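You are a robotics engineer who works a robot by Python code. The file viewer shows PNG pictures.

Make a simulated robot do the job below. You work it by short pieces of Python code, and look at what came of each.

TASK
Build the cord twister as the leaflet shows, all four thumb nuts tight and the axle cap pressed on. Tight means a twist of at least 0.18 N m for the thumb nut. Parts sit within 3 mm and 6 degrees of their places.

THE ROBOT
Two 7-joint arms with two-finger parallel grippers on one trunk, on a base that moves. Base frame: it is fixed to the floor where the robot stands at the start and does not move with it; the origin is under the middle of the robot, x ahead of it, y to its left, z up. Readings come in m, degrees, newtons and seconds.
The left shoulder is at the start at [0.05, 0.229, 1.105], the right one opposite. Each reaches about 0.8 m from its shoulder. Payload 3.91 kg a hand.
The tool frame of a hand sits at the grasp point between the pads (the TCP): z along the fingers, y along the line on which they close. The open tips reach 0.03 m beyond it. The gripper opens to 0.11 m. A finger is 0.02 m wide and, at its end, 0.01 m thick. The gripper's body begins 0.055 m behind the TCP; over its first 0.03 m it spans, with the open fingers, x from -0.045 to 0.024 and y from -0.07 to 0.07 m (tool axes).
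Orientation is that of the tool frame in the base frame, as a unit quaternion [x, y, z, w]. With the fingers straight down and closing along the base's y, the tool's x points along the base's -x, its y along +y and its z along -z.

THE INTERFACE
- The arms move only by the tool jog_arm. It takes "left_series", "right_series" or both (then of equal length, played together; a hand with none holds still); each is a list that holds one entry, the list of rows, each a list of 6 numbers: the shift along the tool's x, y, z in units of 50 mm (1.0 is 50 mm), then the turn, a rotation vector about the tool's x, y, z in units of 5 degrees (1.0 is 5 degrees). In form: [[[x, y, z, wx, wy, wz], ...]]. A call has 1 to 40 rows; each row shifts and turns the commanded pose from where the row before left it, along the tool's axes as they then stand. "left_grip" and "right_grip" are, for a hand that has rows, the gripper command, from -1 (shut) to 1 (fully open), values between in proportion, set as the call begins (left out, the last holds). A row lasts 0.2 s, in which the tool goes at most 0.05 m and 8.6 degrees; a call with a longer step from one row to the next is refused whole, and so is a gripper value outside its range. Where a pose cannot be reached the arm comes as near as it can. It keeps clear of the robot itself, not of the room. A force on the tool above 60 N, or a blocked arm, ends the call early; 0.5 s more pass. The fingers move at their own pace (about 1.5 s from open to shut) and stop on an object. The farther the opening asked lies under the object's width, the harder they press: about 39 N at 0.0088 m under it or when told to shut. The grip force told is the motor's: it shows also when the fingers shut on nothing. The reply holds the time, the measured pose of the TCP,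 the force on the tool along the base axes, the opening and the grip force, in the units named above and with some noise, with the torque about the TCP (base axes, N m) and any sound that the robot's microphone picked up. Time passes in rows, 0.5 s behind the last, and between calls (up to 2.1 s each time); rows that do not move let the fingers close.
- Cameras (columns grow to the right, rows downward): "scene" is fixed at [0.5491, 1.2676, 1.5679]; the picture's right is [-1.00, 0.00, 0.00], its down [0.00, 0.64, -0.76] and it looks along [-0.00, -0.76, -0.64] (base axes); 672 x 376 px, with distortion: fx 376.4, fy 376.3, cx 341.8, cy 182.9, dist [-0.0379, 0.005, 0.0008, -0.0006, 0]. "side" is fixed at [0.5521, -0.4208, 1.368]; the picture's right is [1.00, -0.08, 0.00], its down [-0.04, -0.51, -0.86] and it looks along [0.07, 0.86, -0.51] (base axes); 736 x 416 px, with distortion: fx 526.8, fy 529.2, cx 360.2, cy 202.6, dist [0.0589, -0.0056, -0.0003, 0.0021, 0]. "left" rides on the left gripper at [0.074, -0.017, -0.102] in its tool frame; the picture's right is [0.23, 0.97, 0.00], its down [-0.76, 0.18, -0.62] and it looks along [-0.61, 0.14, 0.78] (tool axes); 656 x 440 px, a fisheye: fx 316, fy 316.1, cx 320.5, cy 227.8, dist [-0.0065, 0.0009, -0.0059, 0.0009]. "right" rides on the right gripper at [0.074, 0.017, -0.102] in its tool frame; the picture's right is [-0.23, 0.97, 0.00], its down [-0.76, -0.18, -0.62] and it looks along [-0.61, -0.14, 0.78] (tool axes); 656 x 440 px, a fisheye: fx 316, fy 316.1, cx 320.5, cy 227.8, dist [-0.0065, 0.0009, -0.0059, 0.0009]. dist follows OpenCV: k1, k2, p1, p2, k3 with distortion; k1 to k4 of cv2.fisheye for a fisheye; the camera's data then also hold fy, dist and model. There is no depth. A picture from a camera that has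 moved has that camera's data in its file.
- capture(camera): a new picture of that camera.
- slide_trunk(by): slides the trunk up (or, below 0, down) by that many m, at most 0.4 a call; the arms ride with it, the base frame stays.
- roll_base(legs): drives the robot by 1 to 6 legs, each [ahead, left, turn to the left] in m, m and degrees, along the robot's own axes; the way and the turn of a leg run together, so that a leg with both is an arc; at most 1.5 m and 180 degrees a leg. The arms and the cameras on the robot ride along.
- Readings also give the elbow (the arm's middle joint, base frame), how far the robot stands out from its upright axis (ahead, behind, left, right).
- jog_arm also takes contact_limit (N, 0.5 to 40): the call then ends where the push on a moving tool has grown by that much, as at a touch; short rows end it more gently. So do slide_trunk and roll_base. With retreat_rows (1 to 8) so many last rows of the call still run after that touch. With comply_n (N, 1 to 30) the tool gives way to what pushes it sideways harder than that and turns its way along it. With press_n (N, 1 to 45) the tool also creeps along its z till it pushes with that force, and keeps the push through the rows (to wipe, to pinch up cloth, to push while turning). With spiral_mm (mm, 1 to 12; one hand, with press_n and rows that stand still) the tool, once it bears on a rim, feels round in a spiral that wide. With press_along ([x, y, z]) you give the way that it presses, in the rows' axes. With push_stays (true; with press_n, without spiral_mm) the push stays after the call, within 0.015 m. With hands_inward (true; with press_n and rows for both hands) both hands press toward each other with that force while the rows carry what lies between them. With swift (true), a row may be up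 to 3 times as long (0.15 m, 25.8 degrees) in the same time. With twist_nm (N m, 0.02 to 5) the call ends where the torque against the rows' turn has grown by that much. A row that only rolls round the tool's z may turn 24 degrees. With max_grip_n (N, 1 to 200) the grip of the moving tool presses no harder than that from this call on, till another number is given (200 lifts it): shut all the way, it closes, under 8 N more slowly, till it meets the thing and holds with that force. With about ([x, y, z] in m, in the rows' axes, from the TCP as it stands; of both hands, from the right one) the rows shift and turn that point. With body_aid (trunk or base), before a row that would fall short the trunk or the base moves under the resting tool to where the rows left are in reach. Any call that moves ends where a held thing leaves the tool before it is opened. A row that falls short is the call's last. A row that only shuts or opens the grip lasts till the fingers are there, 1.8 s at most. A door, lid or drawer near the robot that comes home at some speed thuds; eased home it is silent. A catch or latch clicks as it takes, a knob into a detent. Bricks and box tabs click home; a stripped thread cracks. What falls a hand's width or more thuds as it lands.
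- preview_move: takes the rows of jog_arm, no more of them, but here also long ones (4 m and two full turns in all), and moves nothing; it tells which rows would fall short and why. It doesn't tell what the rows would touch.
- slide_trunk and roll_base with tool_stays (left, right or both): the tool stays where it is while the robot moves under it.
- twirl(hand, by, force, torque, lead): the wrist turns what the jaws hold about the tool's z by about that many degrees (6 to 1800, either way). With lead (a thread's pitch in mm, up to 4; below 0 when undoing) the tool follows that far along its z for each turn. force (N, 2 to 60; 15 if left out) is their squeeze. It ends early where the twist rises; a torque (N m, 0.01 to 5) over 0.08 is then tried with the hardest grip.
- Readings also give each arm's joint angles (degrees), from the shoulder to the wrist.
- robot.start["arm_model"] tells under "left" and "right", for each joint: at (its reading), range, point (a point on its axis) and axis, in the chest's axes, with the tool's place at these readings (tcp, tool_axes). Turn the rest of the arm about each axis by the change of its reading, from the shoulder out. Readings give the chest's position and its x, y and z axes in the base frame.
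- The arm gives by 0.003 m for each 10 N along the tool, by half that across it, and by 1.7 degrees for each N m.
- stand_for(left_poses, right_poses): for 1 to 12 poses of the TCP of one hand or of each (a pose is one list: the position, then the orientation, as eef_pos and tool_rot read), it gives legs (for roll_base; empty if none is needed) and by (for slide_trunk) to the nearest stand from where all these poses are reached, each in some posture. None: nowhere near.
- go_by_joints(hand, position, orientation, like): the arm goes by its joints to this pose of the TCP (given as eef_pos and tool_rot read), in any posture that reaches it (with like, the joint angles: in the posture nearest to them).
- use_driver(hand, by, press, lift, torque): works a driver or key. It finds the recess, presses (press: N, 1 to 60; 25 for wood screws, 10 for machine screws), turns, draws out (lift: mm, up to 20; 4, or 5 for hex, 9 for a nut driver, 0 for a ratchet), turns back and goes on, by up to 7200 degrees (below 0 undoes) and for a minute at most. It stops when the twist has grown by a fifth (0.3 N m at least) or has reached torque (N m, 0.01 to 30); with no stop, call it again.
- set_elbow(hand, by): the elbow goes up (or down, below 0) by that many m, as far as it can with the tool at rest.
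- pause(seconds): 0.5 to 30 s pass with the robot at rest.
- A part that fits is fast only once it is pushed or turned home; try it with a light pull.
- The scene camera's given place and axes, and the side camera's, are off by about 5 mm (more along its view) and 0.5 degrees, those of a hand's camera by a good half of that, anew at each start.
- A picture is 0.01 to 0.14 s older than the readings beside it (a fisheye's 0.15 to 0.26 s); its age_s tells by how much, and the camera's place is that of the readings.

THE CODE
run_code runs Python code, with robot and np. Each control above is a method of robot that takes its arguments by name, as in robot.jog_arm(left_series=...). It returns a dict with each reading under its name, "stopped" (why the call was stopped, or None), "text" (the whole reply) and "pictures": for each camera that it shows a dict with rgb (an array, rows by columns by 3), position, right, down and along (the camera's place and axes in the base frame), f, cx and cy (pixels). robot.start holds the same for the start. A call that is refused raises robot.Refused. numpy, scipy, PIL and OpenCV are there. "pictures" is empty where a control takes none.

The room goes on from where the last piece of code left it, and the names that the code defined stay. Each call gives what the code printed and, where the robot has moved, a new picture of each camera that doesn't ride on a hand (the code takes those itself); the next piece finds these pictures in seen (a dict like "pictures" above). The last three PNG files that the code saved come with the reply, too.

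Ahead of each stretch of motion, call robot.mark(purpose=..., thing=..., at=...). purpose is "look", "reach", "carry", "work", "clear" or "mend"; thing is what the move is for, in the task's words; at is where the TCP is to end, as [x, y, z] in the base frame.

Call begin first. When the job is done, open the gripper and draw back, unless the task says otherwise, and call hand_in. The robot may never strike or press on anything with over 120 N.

Request:
begin()

```text
The code runs in /workdir/runs/start0.
clock: 0.0
left_eef_pos: [0.3324, 0.4617, 1.0366]
left_tool_rot: [0.0, 1.0, 0.0, 0.0]
left_contact_force: [0.0, 0.4, -1.3]
left_moment: [-0.01, 0.02, -0.01]
left_gripper_width: 0.1099
left_gripper_force: 0.0
left_joint angles: [18.3, 108.0, -8.6, 109.3, 109.5, -93.9, 15.8]
left_elbow: [0.0404, 0.5235, 1.1982]
right_eef_pos: [0.4166, 0.0037, 1.0832]
right_tool_rot: [0.0, 1.0, 0.0, 0.0]
right_contact_force: [-0.1, -0.2, 0.4]
right_moment: [-0.02, -0.01, 0.02]
right_gripper_width: 0.1102
right_gripper_force: 0.0
right_joint angles: [100.6, 11.3, -72.0, 88.4, -79.6, 110.0, -99.4]
right_elbow: [0.3505, -0.2713, 1.1719]
trunk travel left (down, up): [-0.325, 0.178]
robot x, y, heading: [-0.0016, -0.0037, 0.1]
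stands out: [0.462, 0.295, 0.59, 0.334]
chest position: [-0.0004, 0.0006, 1.1047]
chest axes: [[1.0, 0.0, 0.0], [0.0, 1.0, 0.0], [0.0, 0.0, 1.0]]
at 0 s; pictures: scene, side
```

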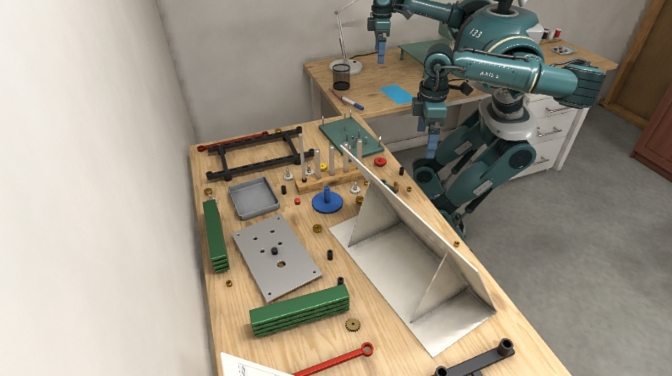

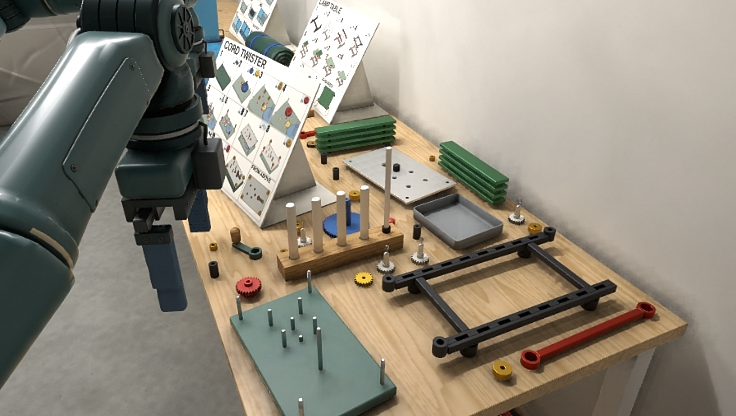

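```python
import cv2, os, json
from PIL import Image
print(robot.start.keys())
for k,v in robot.start.items():
    if k not in ('pictures','text'): print(k, v)
P={}
for c in ['scene','side','left','right']:
    r=robot.capture(camera=c)
    p=r['pictures'][c]; P[c]=p
    print(c,{k:(v if k!='rgb' else v.shape) for k,v in p.items()})
def save(name,img,s=1,box=None):
    if box is not None:
        x0,y0,x1,y1=box; img=img[y0:y1,x0:x1]
    if s!=1: img=cv2.resize(img,None,fx=s,fy=s,interpolation=cv2.INTER_CUBIC)
    Image.fromarray(img).save(name)
save('left.png',P['left']['rgb'],2);save('right.png',P['right']['rgb'],2);save('side.png',P['side']['rgb'],2)
```

```text
dict_keys(['stopped', 'text', 'clock', 'left_eef_pos', 'left_tool_rot', 'left_contact_force', 'left_moment', 'left_gripper_width', 'left_gripper_force', 'left_joint angles', 'left_elbow', 'right_eef_pos', 'right_tool_rot', 'right_contact_force', 'right_moment', 'right_gripper_width', 'right_gripper_force', 'right_joint angles', 'right_elbow', 'trunk travel left (down, up)', 'robot x, y, heading', 'stands out', 'chest position', 'chest axes', 'pictures', 'arm_model'])
stopped None
clock 0.0
left_eef_pos [0.3324, 0.4617, 1.0366]
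left_tool_rot [0.0, 1.0, 0.0, 0.0]
left_contact_force [0.0, 0.4, -1.3]
left_moment [-0.01, 0.02, -0.01]
left_gripper_width 0.1099
left_gripper_force 0.0
left_joint angles [18.3, 108.0, -8.6, 109.3, 109.5, -93.9, 15.8]
left_elbow [0.0404, 0.5235, 1.1982]
right_eef_pos [0.4166, 0.0037, 1.0832]
right_tool_rot [0.0, 1.0, 0.0, 0.0]
right_contact_force [-0.1, -0.2, 0.4]
right_moment [-0.02, -0.01, 0.02]
right_gripper_width 0.1102
right_gripper_force 0.0
right_joint angles [100.6, 11.3, -72.0, 88.4, -79.6, 110.0, -99.4]
right_elbow [0.3505, -0.2713, 1.1719]
trunk travel left (down, up) [-0.325, 0.178]
robot x, y, heading [-0.0016, -0.0037, 0.1]
stands out [0.462, 0.295, 0.59, 0.334]
chest position [-0.0004, 0.0006, 1.1047]
chest axes [[1.0, 0.0, 0.0], [0.0, 1.0, 0.0], [0.0, 0.0, 1.0]]
arm_model {'left': {'at': [18.32, 107.97, -8.63, 109.29, 109.54, -93.91, 15.75], 'range': [[-66.0, 170.0], [-23.0, 147.0], [-147.0, 147.0], [2.0, 144.0], [-164.0, 164.0], [-115.0, 115.0], [-172.0, 172.0]], 'point': [[0.05, 0.1646, 0.0], [0.05, 0.229, 0.0], [0.041, 0.3175, 0.0272], [0.0396, 0.5248, 0.0943], [0.1365, 0.5171, 0.1076], [0.3323, 0.4619, 0.1216], [0.3324, 0.4619, 0.0666]], 'axis': [[0.0, -1.0, 0.0], [0.9493, 0.0, 0.3143], [0.097, -0.9512, -0.2929], [0.1532, 0.3051, -0.9399], [-0.9602, 0.2706, -0.0687], [-0.2712, -0.9625, -0.0008], [-0.0006, -0.0007, 1.0]], 'slides': [False, False, False, False, False, False, False], 'tcp': [0.3325, 0.462, -0.0684], 'tool_axes': [[-1.0, -0.0003, -0.0006], [-0.0003, 1.0, 0.0007], [0.0006, 0.0007, -1.0]]}, 'right': {'at': [100.6, 11.3, -72.01, 88.41, -79.57, 110.0, -99.36], 'range': [[-66.0, 170.0], [-23.0, 147.0], [-147.0, 147.0], [2.0, 144.0], [-164.0, 164.0], [-115.0, 115.0], [-172.0, 172.0]], 'point': [[0.05, -0.1646, 0.0], [0.05, -0.229, 0.0], [0.1396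, -0.2472, 0.0168], [0.3513, -0.2711, 0.0627], [0.3852, -0.1866, 0.099], [0.4165, 0.0025, 0.169], [0.4165, 0.0026, 0.114]], 'axis': [[0.0, -1.0, 0.0], [0.184, 0.0, -0.9829], [0.9639, -0.196, 0.1804], [-0.2345, -0.3029, 0.9237], [0.1531, 0.9268, 0.3428], [-0.9866, 0.1634, -0.001], [0.0011, 0.0006, -1.0]], 'slides': [False, False, False, False, False, False, False], 'tcp': [0.4167, 0.0026, -0.021], 'tool_axes': [[-1.0, 0.0007, -0.0011], [0.0007, 1.0, 0.0006], [0.0011, 0.0006, -1.0]]}}
scene {'position': array([0.5491, 1.2676, 1.5679]), 'right': array([-1.    ,  0.0046,  0.    ]), 'down': array([ 0.0029,  0.6448, -0.7643]), 'along': array([-0.0035, -0.7643, -0.6448]), 'f': 376.4, 'cx': 341.8, 'cy': 182.9, 'fy': 376.3, 'dist': array([-0.0379,  0.005 ,  0.0008, -0.0006,  0.    ]), 'model': 'radial', 'age_s': 0.076, 'rgb': (376, 672, 3)}
side {'position': array([ 0.5521, -0.4208,  1.368 ]), 'right': array([ 0.9969, -0.079 ,  0.    ]), 'down': array([-0.0404, -0.5103, -0.859 ]), 'along': array([ 0.0678,  0.8563, -0.5119]), 'f': 526.8, 'cx': 360.2, 'cy': 202.6, 'fy': 529.2, 'dist': array([ 0.0589, -0.0056, -0.0003,  0.0021,  0.    ]), 'model': 'radial', 'age_s': 0.054, 'rgb': (416, 736, 3)}
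left {'position': array([0.2568, 0.4439, 1.1389]), 'right': array([-2.284e-01,  9.736e-01, -5.000e-04]), 'down': array([0.7598, 0.1785, 0.6253]), 'along': array([ 0.6088,  0.1424, -0.7804]), 'f': 316.0, 'cx': 320.5, 'cy': 227.8, 'fy': 316.1, 'dist': array([-0.0065,  0.0009, -0.0059,  0.0009]), 'model': 'fisheye', 'age_s': 0.178, 'rgb': (440, 656, 3)}
right {'position': array([0.3414, 0.0204, 1.1868]), 'right': array([0.2287, 0.9735, 0.0032]), 'down': array([ 0.7604, -0.1806,  0.6238]), 'along': array([ 0.6079, -0.1402, -0.7816]), 'f': 316.0, 'cx': 320.5, 'cy': 227.8, 'fy': 316.1, 'dist': array([-0.0065,  0.0009, -0.0059,  0.0009]), 'model': 'fisheye', 'age_s': 0.198, 'rgb': (440, 656, 3)}
at 0 s; pictures: left.png, right.png, side.png
```

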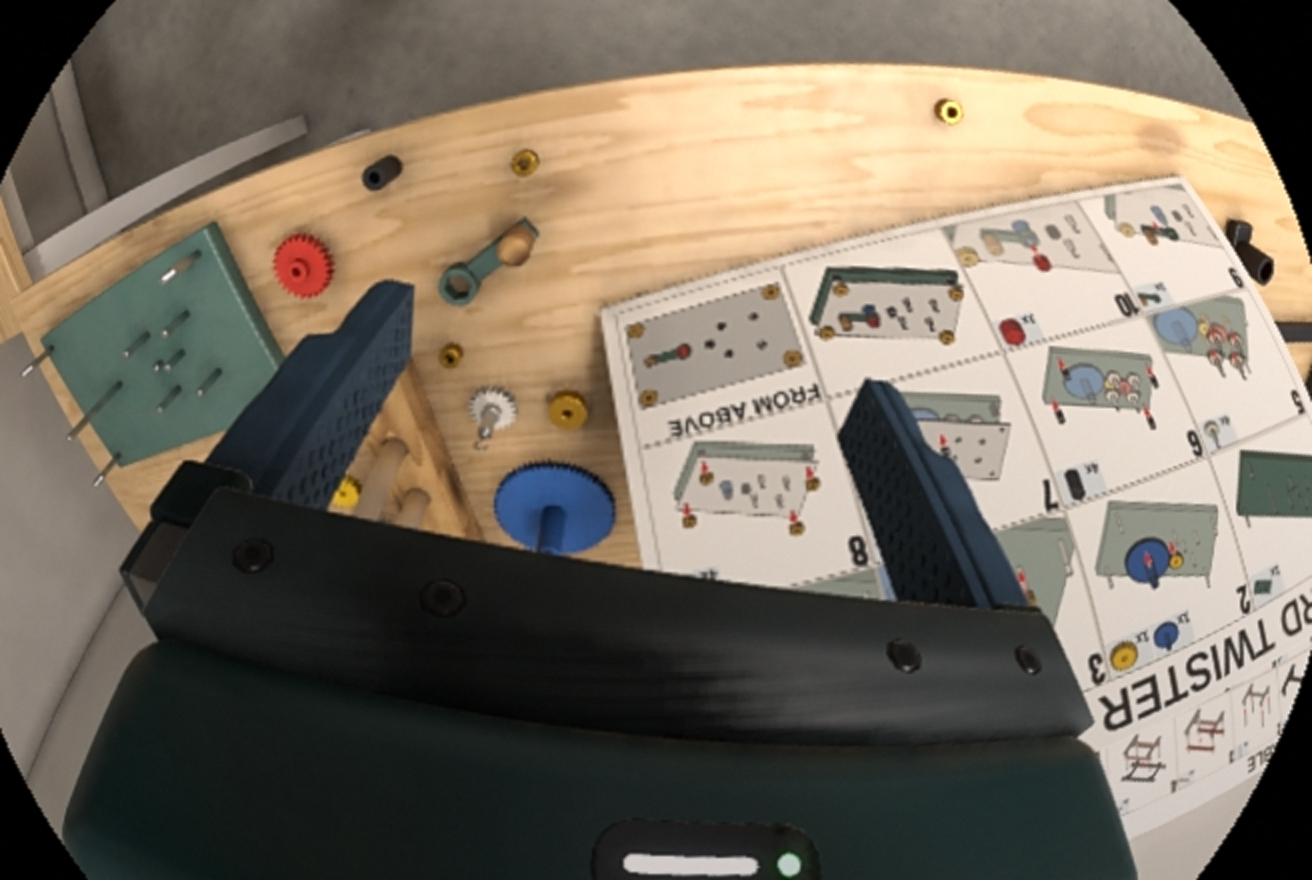

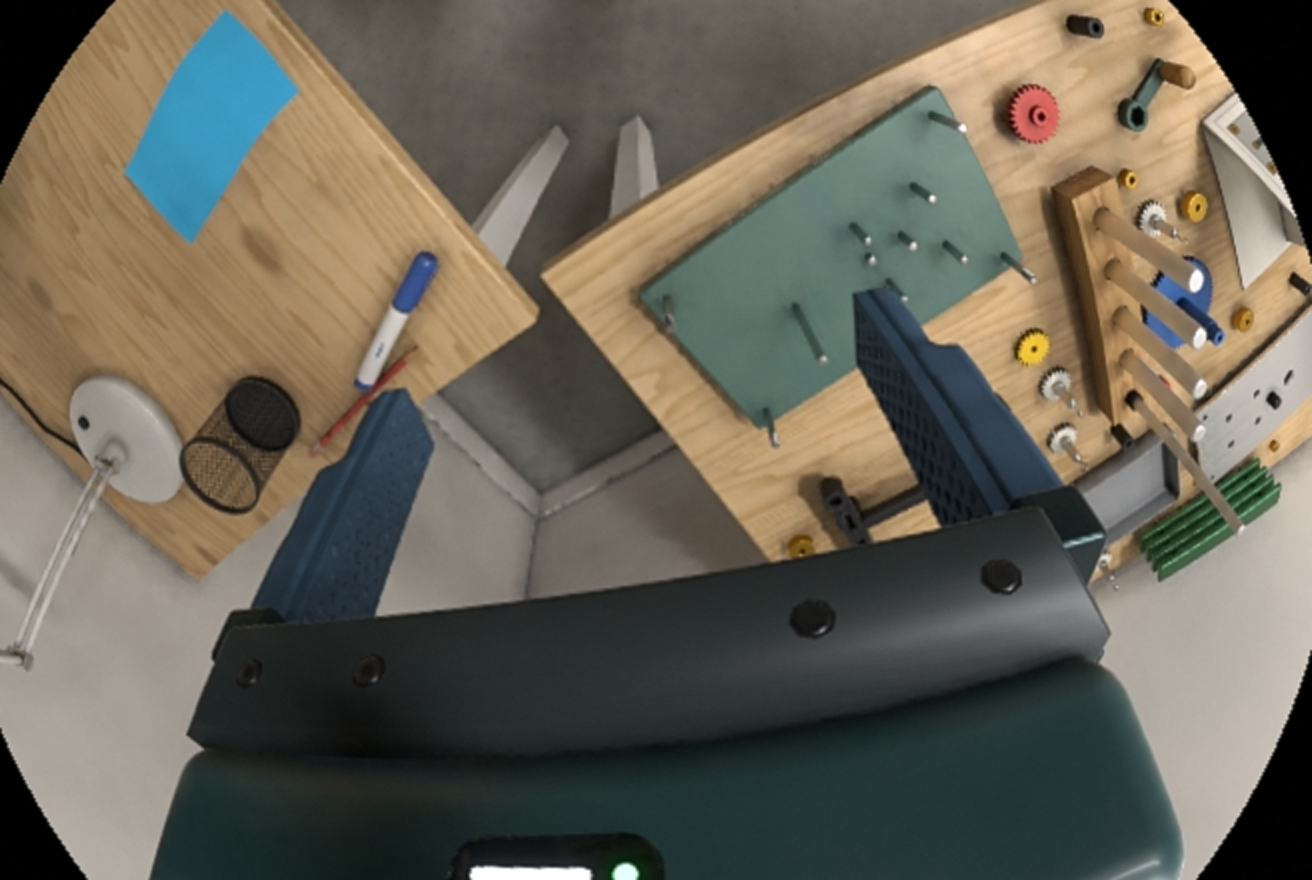

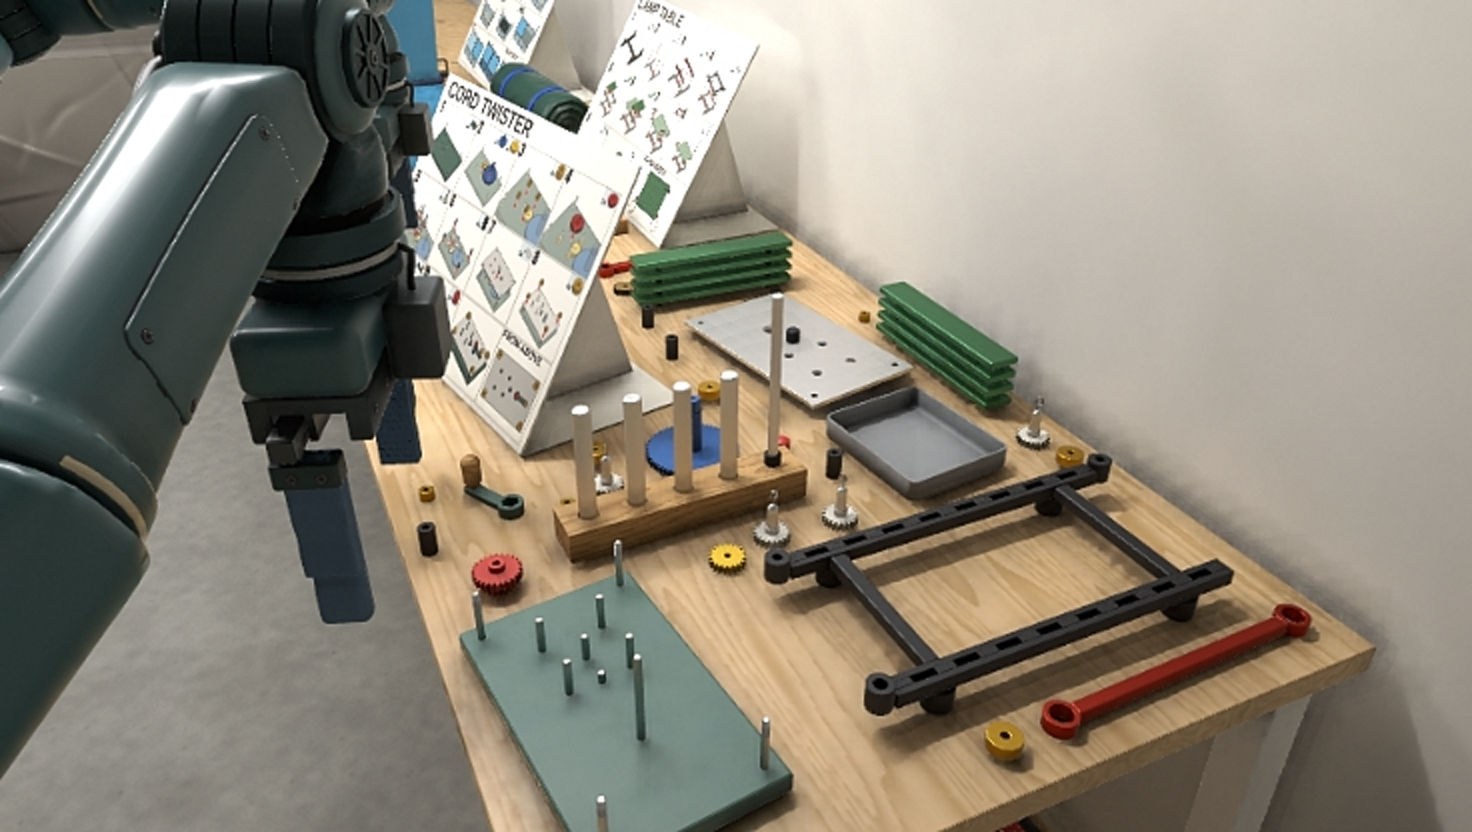

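```python
def cap(c,n=1):
    ims=[]
    for i in range(n):
        p=robot.capture(camera=c)['pictures'][c]; ims.append(p['rgb'].astype(np.float32))
    p=dict(p); p['rgb']=np.clip(np.mean(ims,0),0,255).astype(np.uint8); p['f32']=np.mean(ims,0)
    return p
P0={c:cap(c,8) for c in ['scene','side','left','right']}
save('a.png',P0['side']['rgb'],6,(190,25,330,235))
save('b.png',P0['left']['rgb'][::-1,::-1].copy(),4,(0,20,370,370))
save('c.png',P0['scene']['rgb'],4,(180,100,540,376))
```

```text
at 0 s; pictures: a.png, b.png, c.png
```

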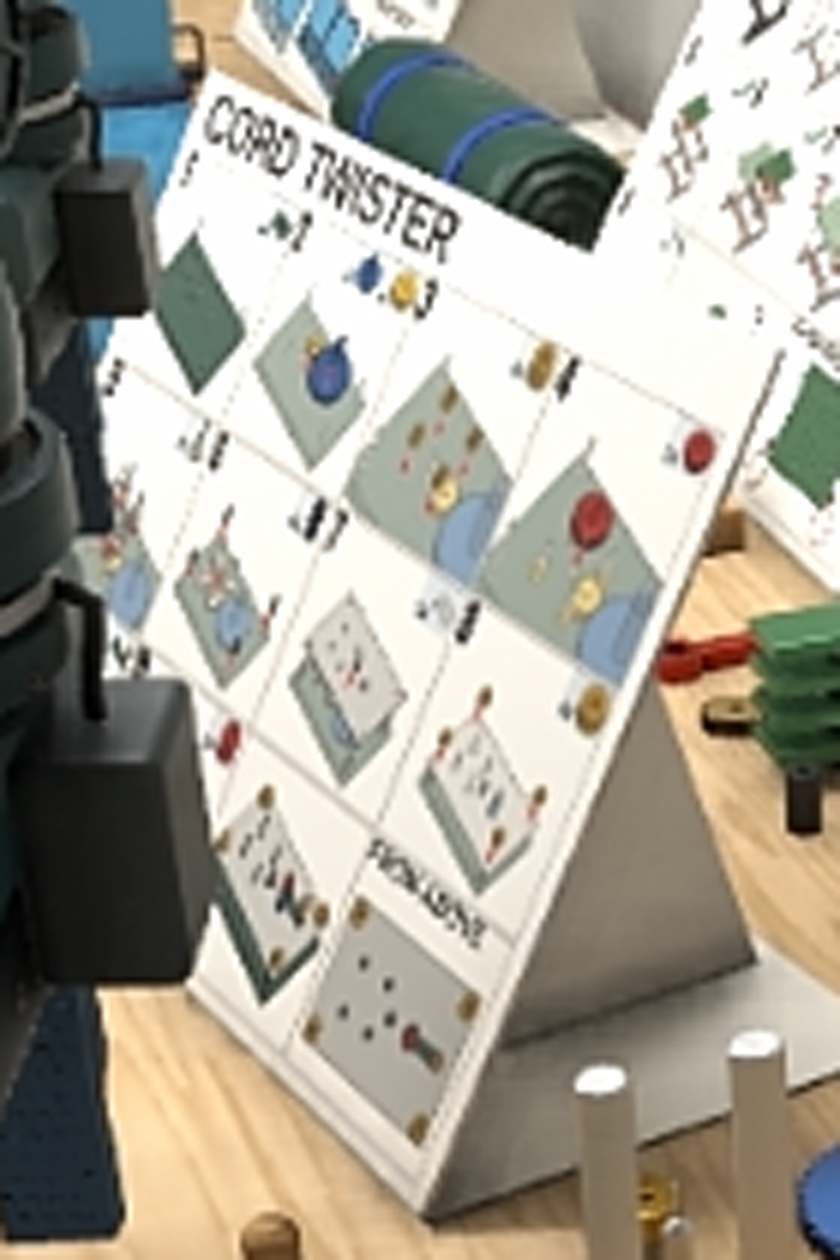

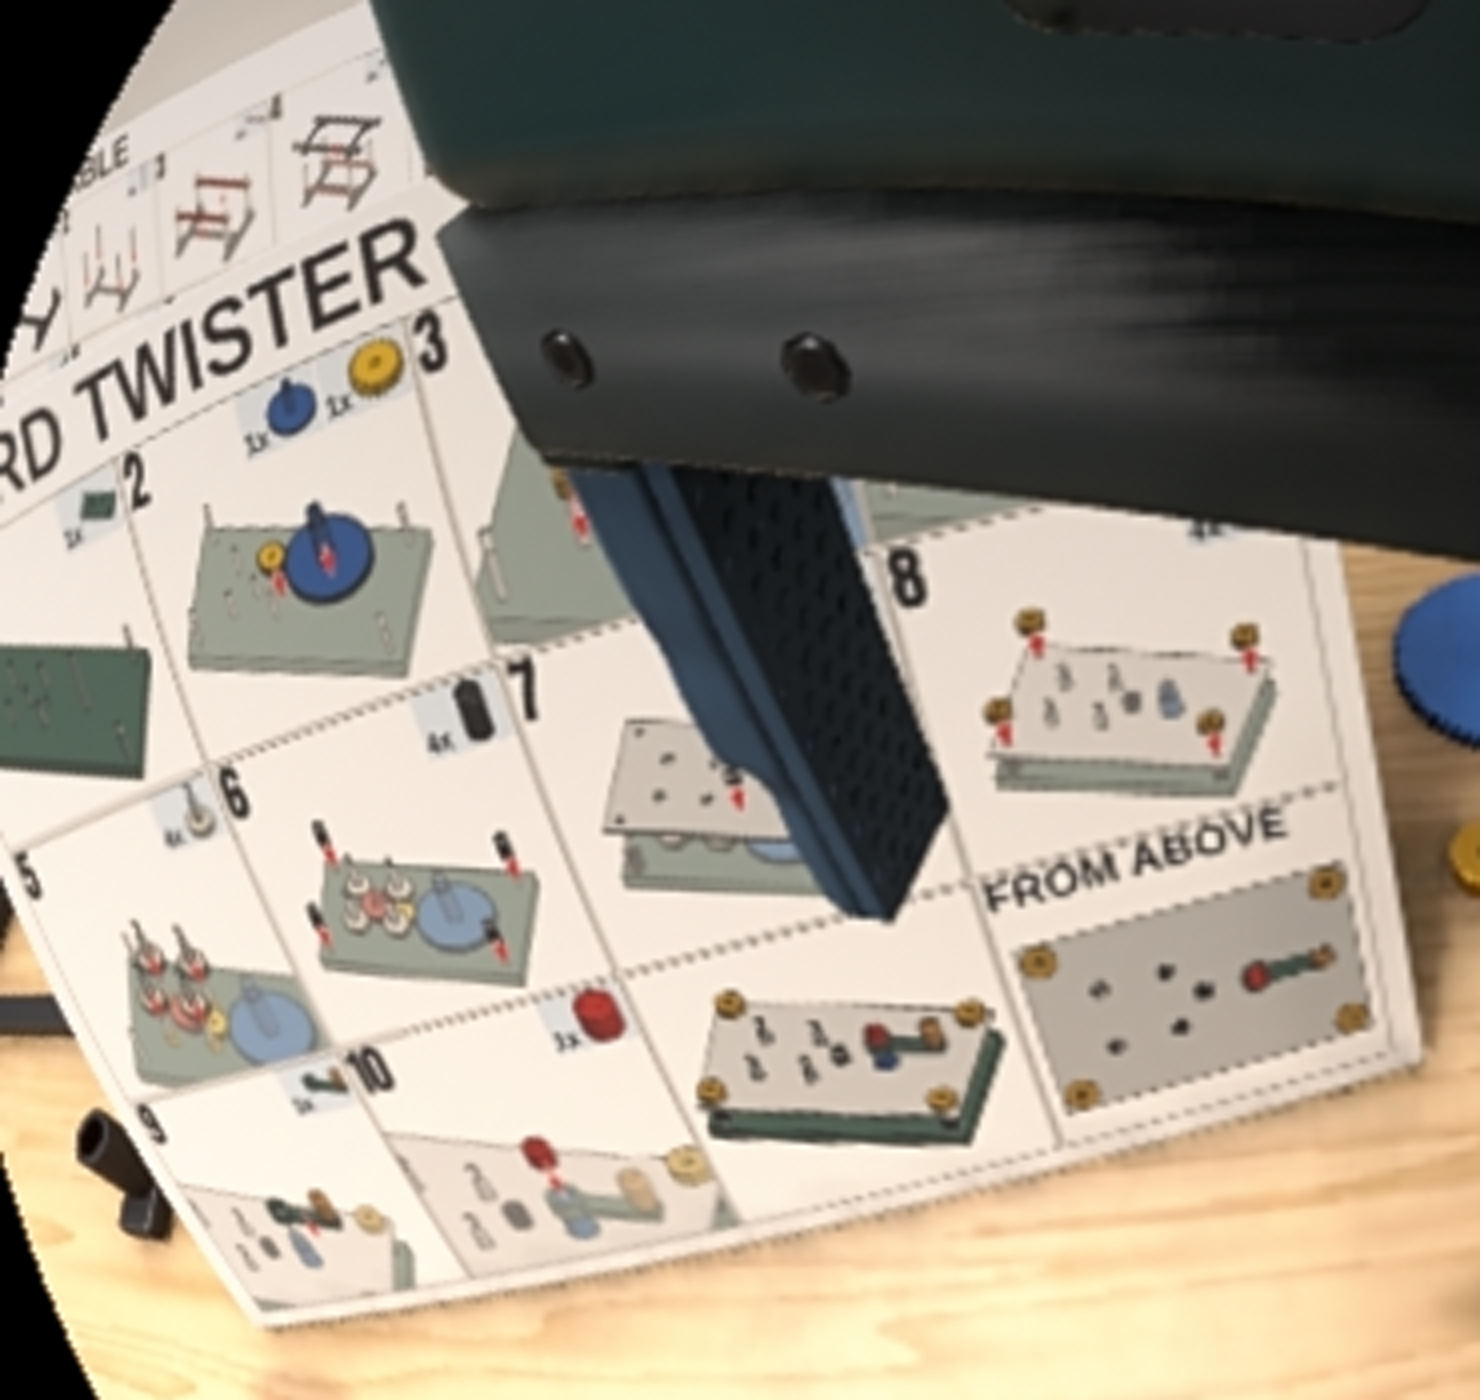

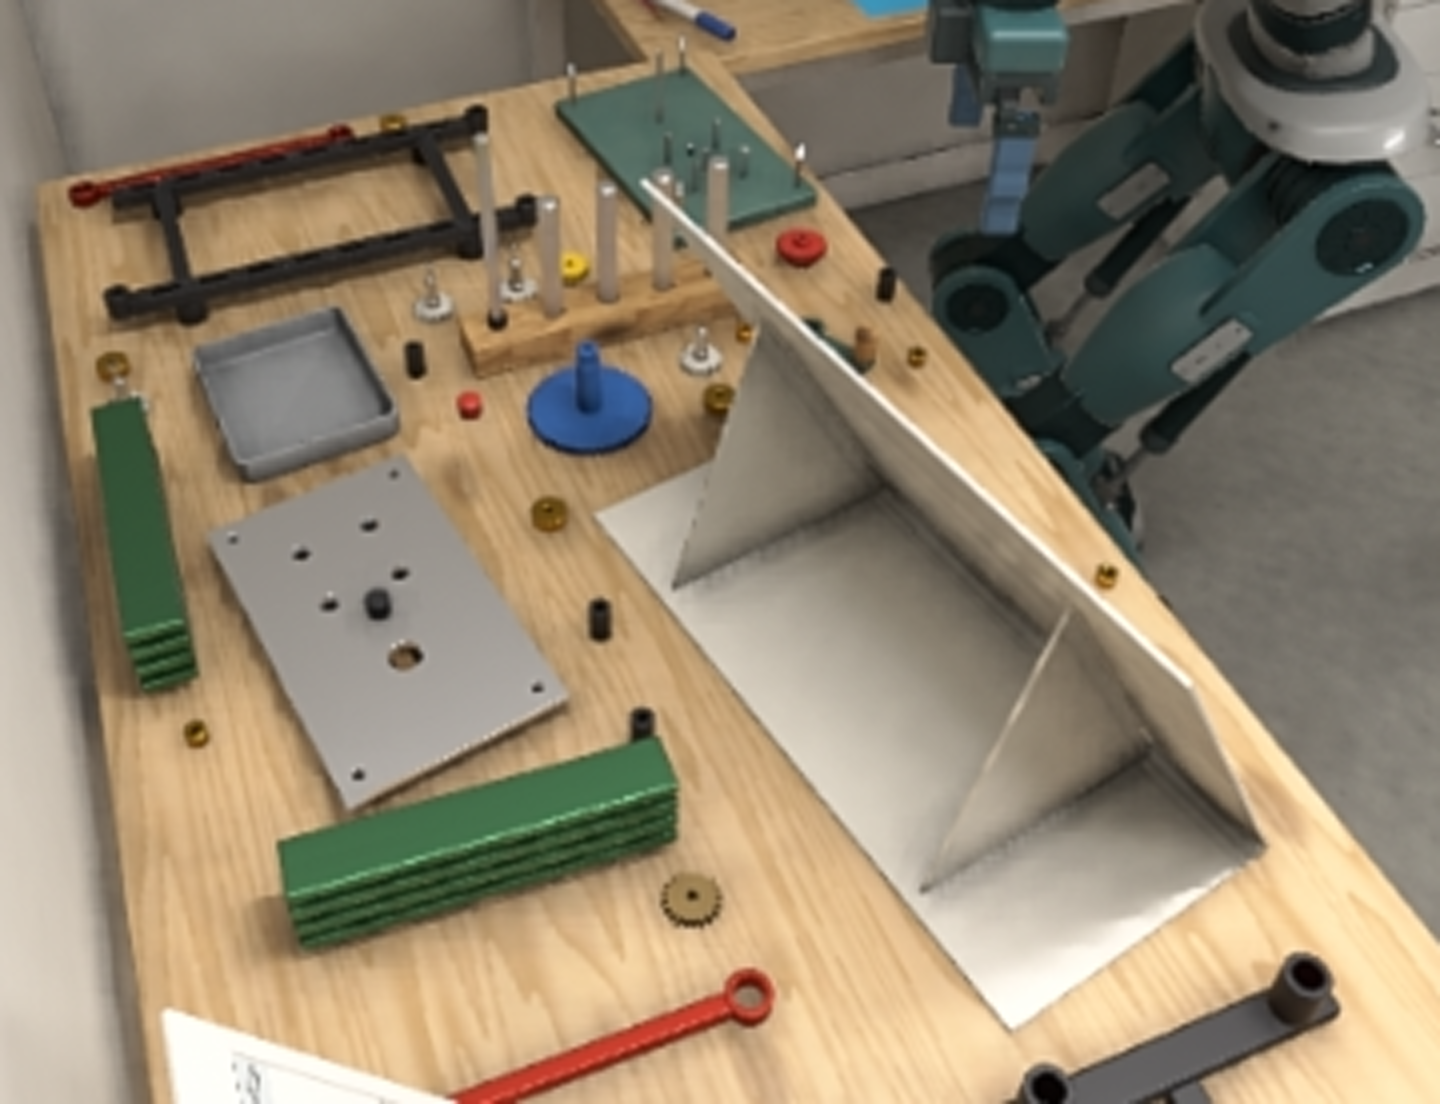

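```python
from scipy.spatial.transform import Rotation as Rot
from scipy.optimize import least_squares
np.set_printoptions(precision=4,suppress=True,linewidth=160)
def camR(p):
    M=np.array([p['right'],p['down'],p['along']],float)
    U,S,Vt=np.linalg.svd(M); return U@Vt
def proj(p,X):
    X=np.asarray(X,float); sh=X.shape[:-1]
    c=(X.reshape(-1,3)-np.asarray(p['position']))@camR(p).T
    d=np.asarray(p['dist'])
    if p['model']=='fisheye':
        r=np.hypot(c[:,0],c[:,1]); th=np.arctan2(r,c[:,2])
        td=th*(1+d[0]*th**2+d[1]*th**4+d[2]*th**6+d[3]*th**8)
        s=td/np.maximum(r,1e-12); x=c[:,0]*s; y=c[:,1]*s
    else:
        a=c[:,0]/c[:,2]; b=c[:,1]/c[:,2]; r2=a*a+b*b
        k=1+d[0]*r2+d[1]*r2**2+d[4]*r2**3
        x=a*k+2*d[2]*a*b+d[3]*(r2+2*a*a); y=b*k+d[2]*(r2+2*b*b)+2*d[3]*a*b
    return np.stack([p['f']*x+p['cx'],p['fy']*y+p['cy']],-1).reshape(sh+(2,))
def ray(p,uv):
    uv=np.asarray(uv,float); sh=uv.shape[:-1]; uv=uv.reshape(-1,2)
    x=(uv[:,0]-p['cx'])/p['f']; y=(uv[:,1]-p['cy'])/p['fy']; d=np.asarray(p['dist'])
    if p['model']=='fisheye':
        td=np.hypot(x,y); th=td.copy()
        for i in range(30): th=td/(1+d[0]*th**2+d[1]*th**4+d[2]*th**6+d[3]*th**8)
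        s=np.sin(th)/np.maximum(td,1e-12); c=np.stack([x*s,y*s,np.cos(th)],-1)
    else:
        a=x.copy(); b=y.copy()
        for i in range(30):
            r2=a*a+b*b; k=1+d[0]*r2+d[1]*r2**2+d[4]*r2**3
            a,b=(x-2*d[2]*a*b-d[3]*(r2+2*a*a))/k,(y-d[2]*(r2+2*b*b)-2*d[3]*a*b)/k
        c=np.stack([a,b,np.ones_like(a)],-1); c/=np.linalg.norm(c,axis=1)[:,None]
    return (c@camR(p)).reshape(sh+(3,))
def onz(p,uv,z):
    d=ray(p,uv); o=np.asarray(p['position']); t=(z-o[2])/d[...,2]
    return o+d*t[...,None] if d.ndim>1 else o+d*t
def tri(obs):
    A=np.zeros((3,3)); b=np.zeros(3)
    for p,uv in obs:
        d=ray(p,uv); M=np.eye(3)-np.outer(d,d); A+=M; b+=M@np.asarray(p['position'])
    X=np.linalg.solve(A,b)
    return X,[np.round(proj(p,X)-np.asarray(uv),1).tolist() for p,uv in obs]
def gridcrop(name,p,box,s,step=10,marks=None):
    x0,y0,x1,y1=[int(v) for v in box]
    x0=max(x0,0);y0=max(y0,0)
    im=cv2.resize(p['rgb'][y0:y1,x0:x1],None,fx=s,fy=s,interpolation=cv2.INTER_CUBIC)
    for x in range((x0//step+1)*step,x1,step):
        u=int((x-x0+0.5)*s); cv2.line(im,(u,0),(u,8),(255,0,255),1); cv2.putText(im,str(x),(u-12,20),0,0.38,(255,0,255),1)
    for y in range((y0//step+1)*step,y1,step):
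        v=int((y-y0+0.5)*s); cv2.line(im,(0,v),(8,v),(255,0,255),1); cv2.putText(im,str(y),(10,v+4),0,0.38,(255,0,255),1)
    if marks is not None:
        for m in np.reshape(marks,(-1,2)):
            cv2.circle(im,(int(round((m[0]-x0+0.5)*s-0.5)),int(round((m[1]-y0+0.5)*s-0.5))),1,(0,255,0),-1)
    if name: Image.fromarray(im).save(name)
    return im
S,D,L,Rr=P0['scene'],P0['side'],P0['left'],P0['right']
print('red hub',tri([(D,(248.5,281.5)),(L,(149,135)),(Rr,(520,58)),(S,(380,160))]))
print('yellow',tri([(D,(363.5,277)),(Rr,(517,173.5)),(S,(322.5,166))]))
print('plate corner',tri([(D,(230,318)),(Rr,(466,43.5)),(L,(107,112))]))
print('long pin top',tri([(D,(318.5,328)),(Rr,(411,179)),(L,(35,218))]))
gridcrop('a.png',D,(195,195,425,416),6)
gridcrop('b.png',Rr,(310,0,656,300),4,20)
gridcrop('c.png',D,(300,120,580,300),5)
```

```text
red hub (array([0.4198, 0.2668, 0.8162]), [[-2.3, 0.2], [-3.8, 1.2], [1.5, 0.5], [-0.7, 1.5]])
yellow (array([0.6091, 0.2771, 0.804 ]), [[-2.3, 0.6], [0.0, 2.5], [-0.1, 0.4]])
plate corner (array([0.4006, 0.1968, 0.7996]), [[-0.3, 2.3], [2.9, 0.2], [-1.0, 0.4]])
long pin top (array([0.5366, 0.0839, 0.8795]), [[-1.1, 1.4], [1.2, 1.2], [0.0, 0.2]])
at 0 s; pictures: a.png, b.png, c.png
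```

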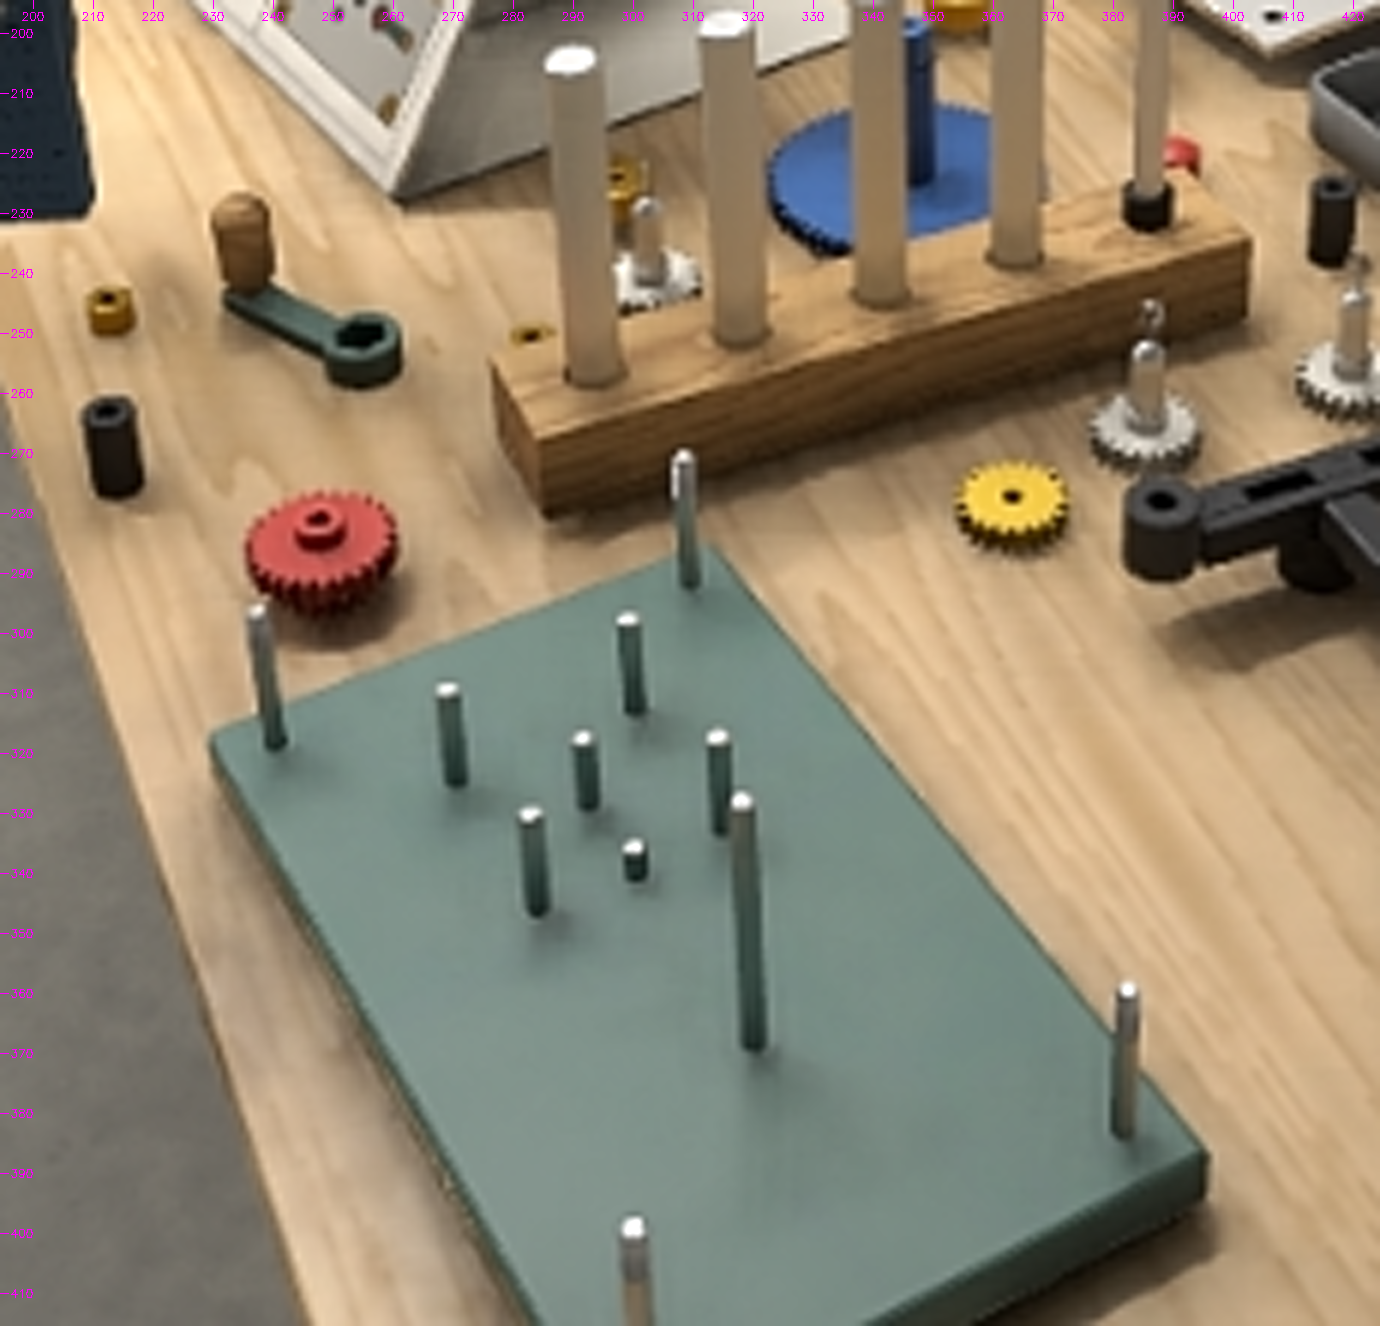

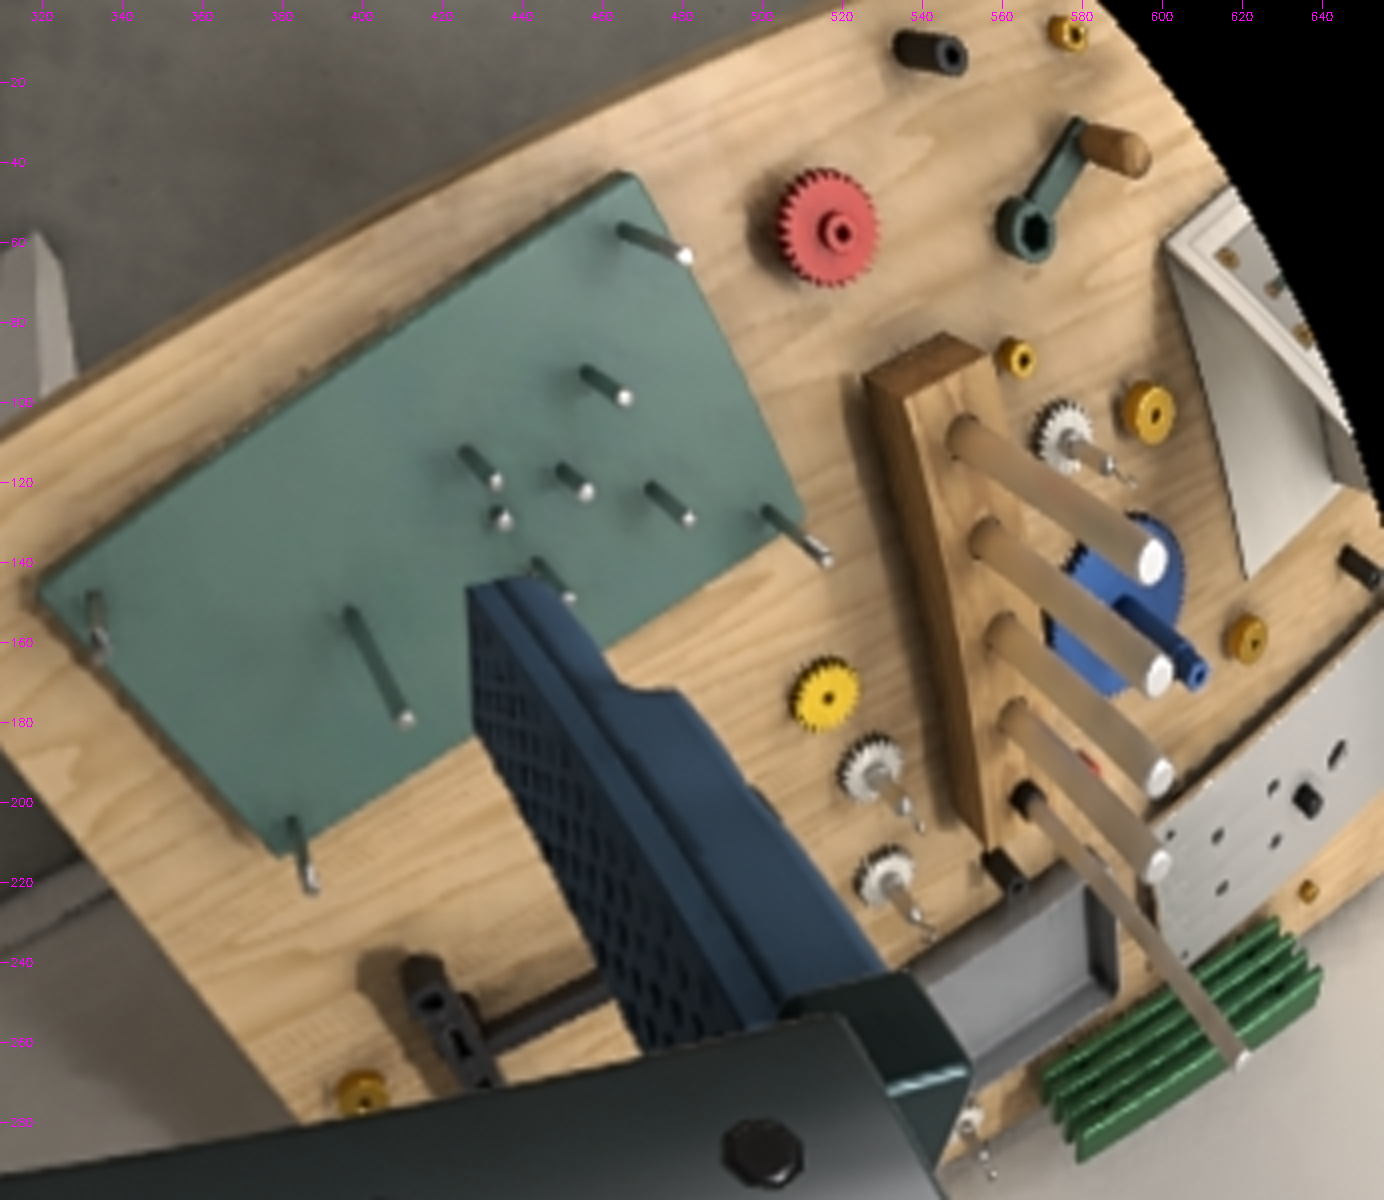

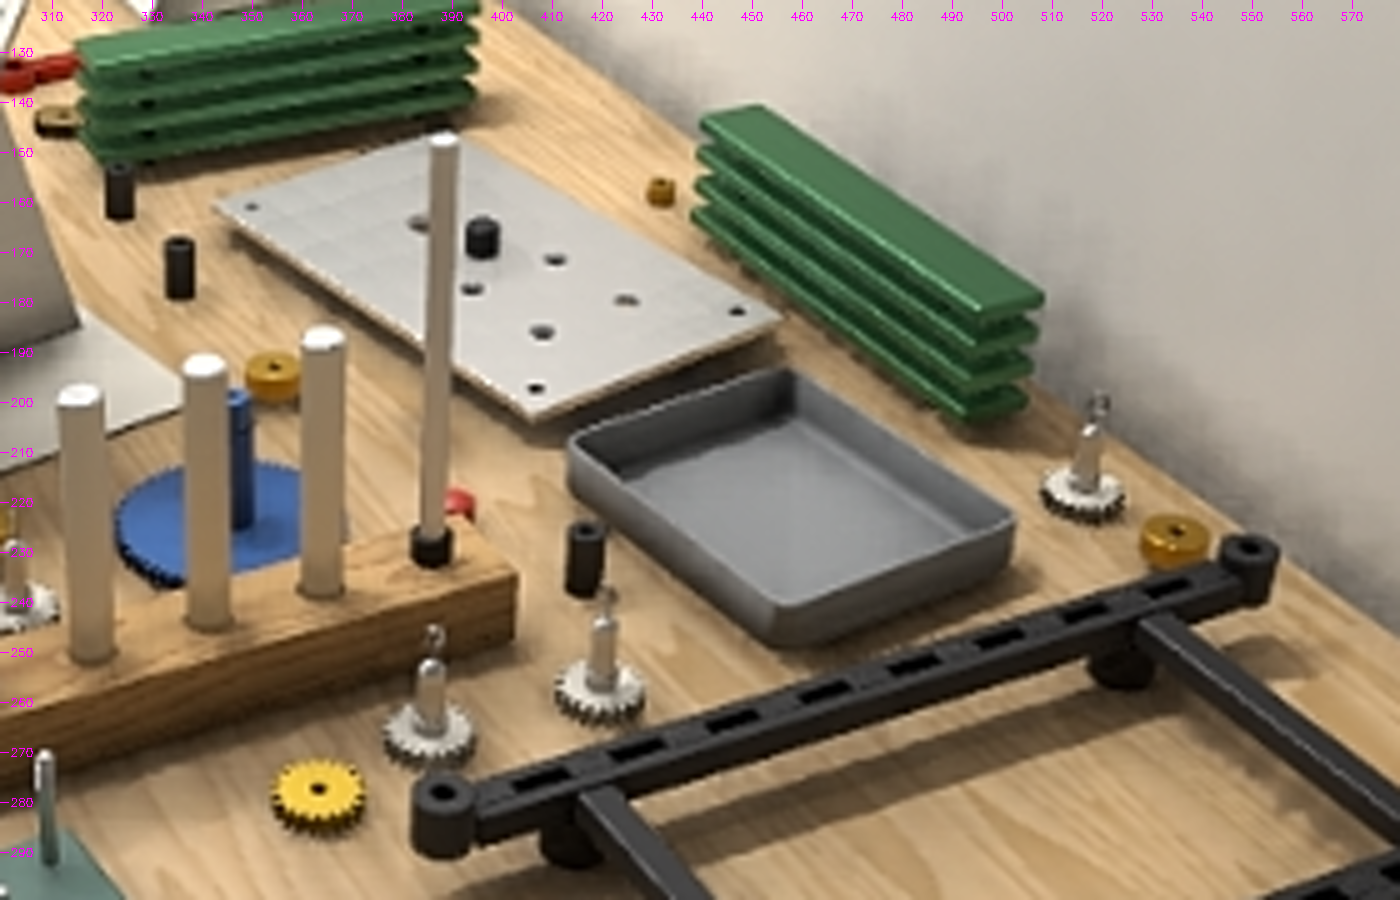

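```python
gridcrop('a.png',L,(0,60,320,290),4.5,10)
gridcrop('b.png',S,(260,105,430,240),8)
gridcrop('c.png',S,(190,160,370,340),7.5)
```

```text
at 0 s; pictures: a.png, b.png, c.png
```

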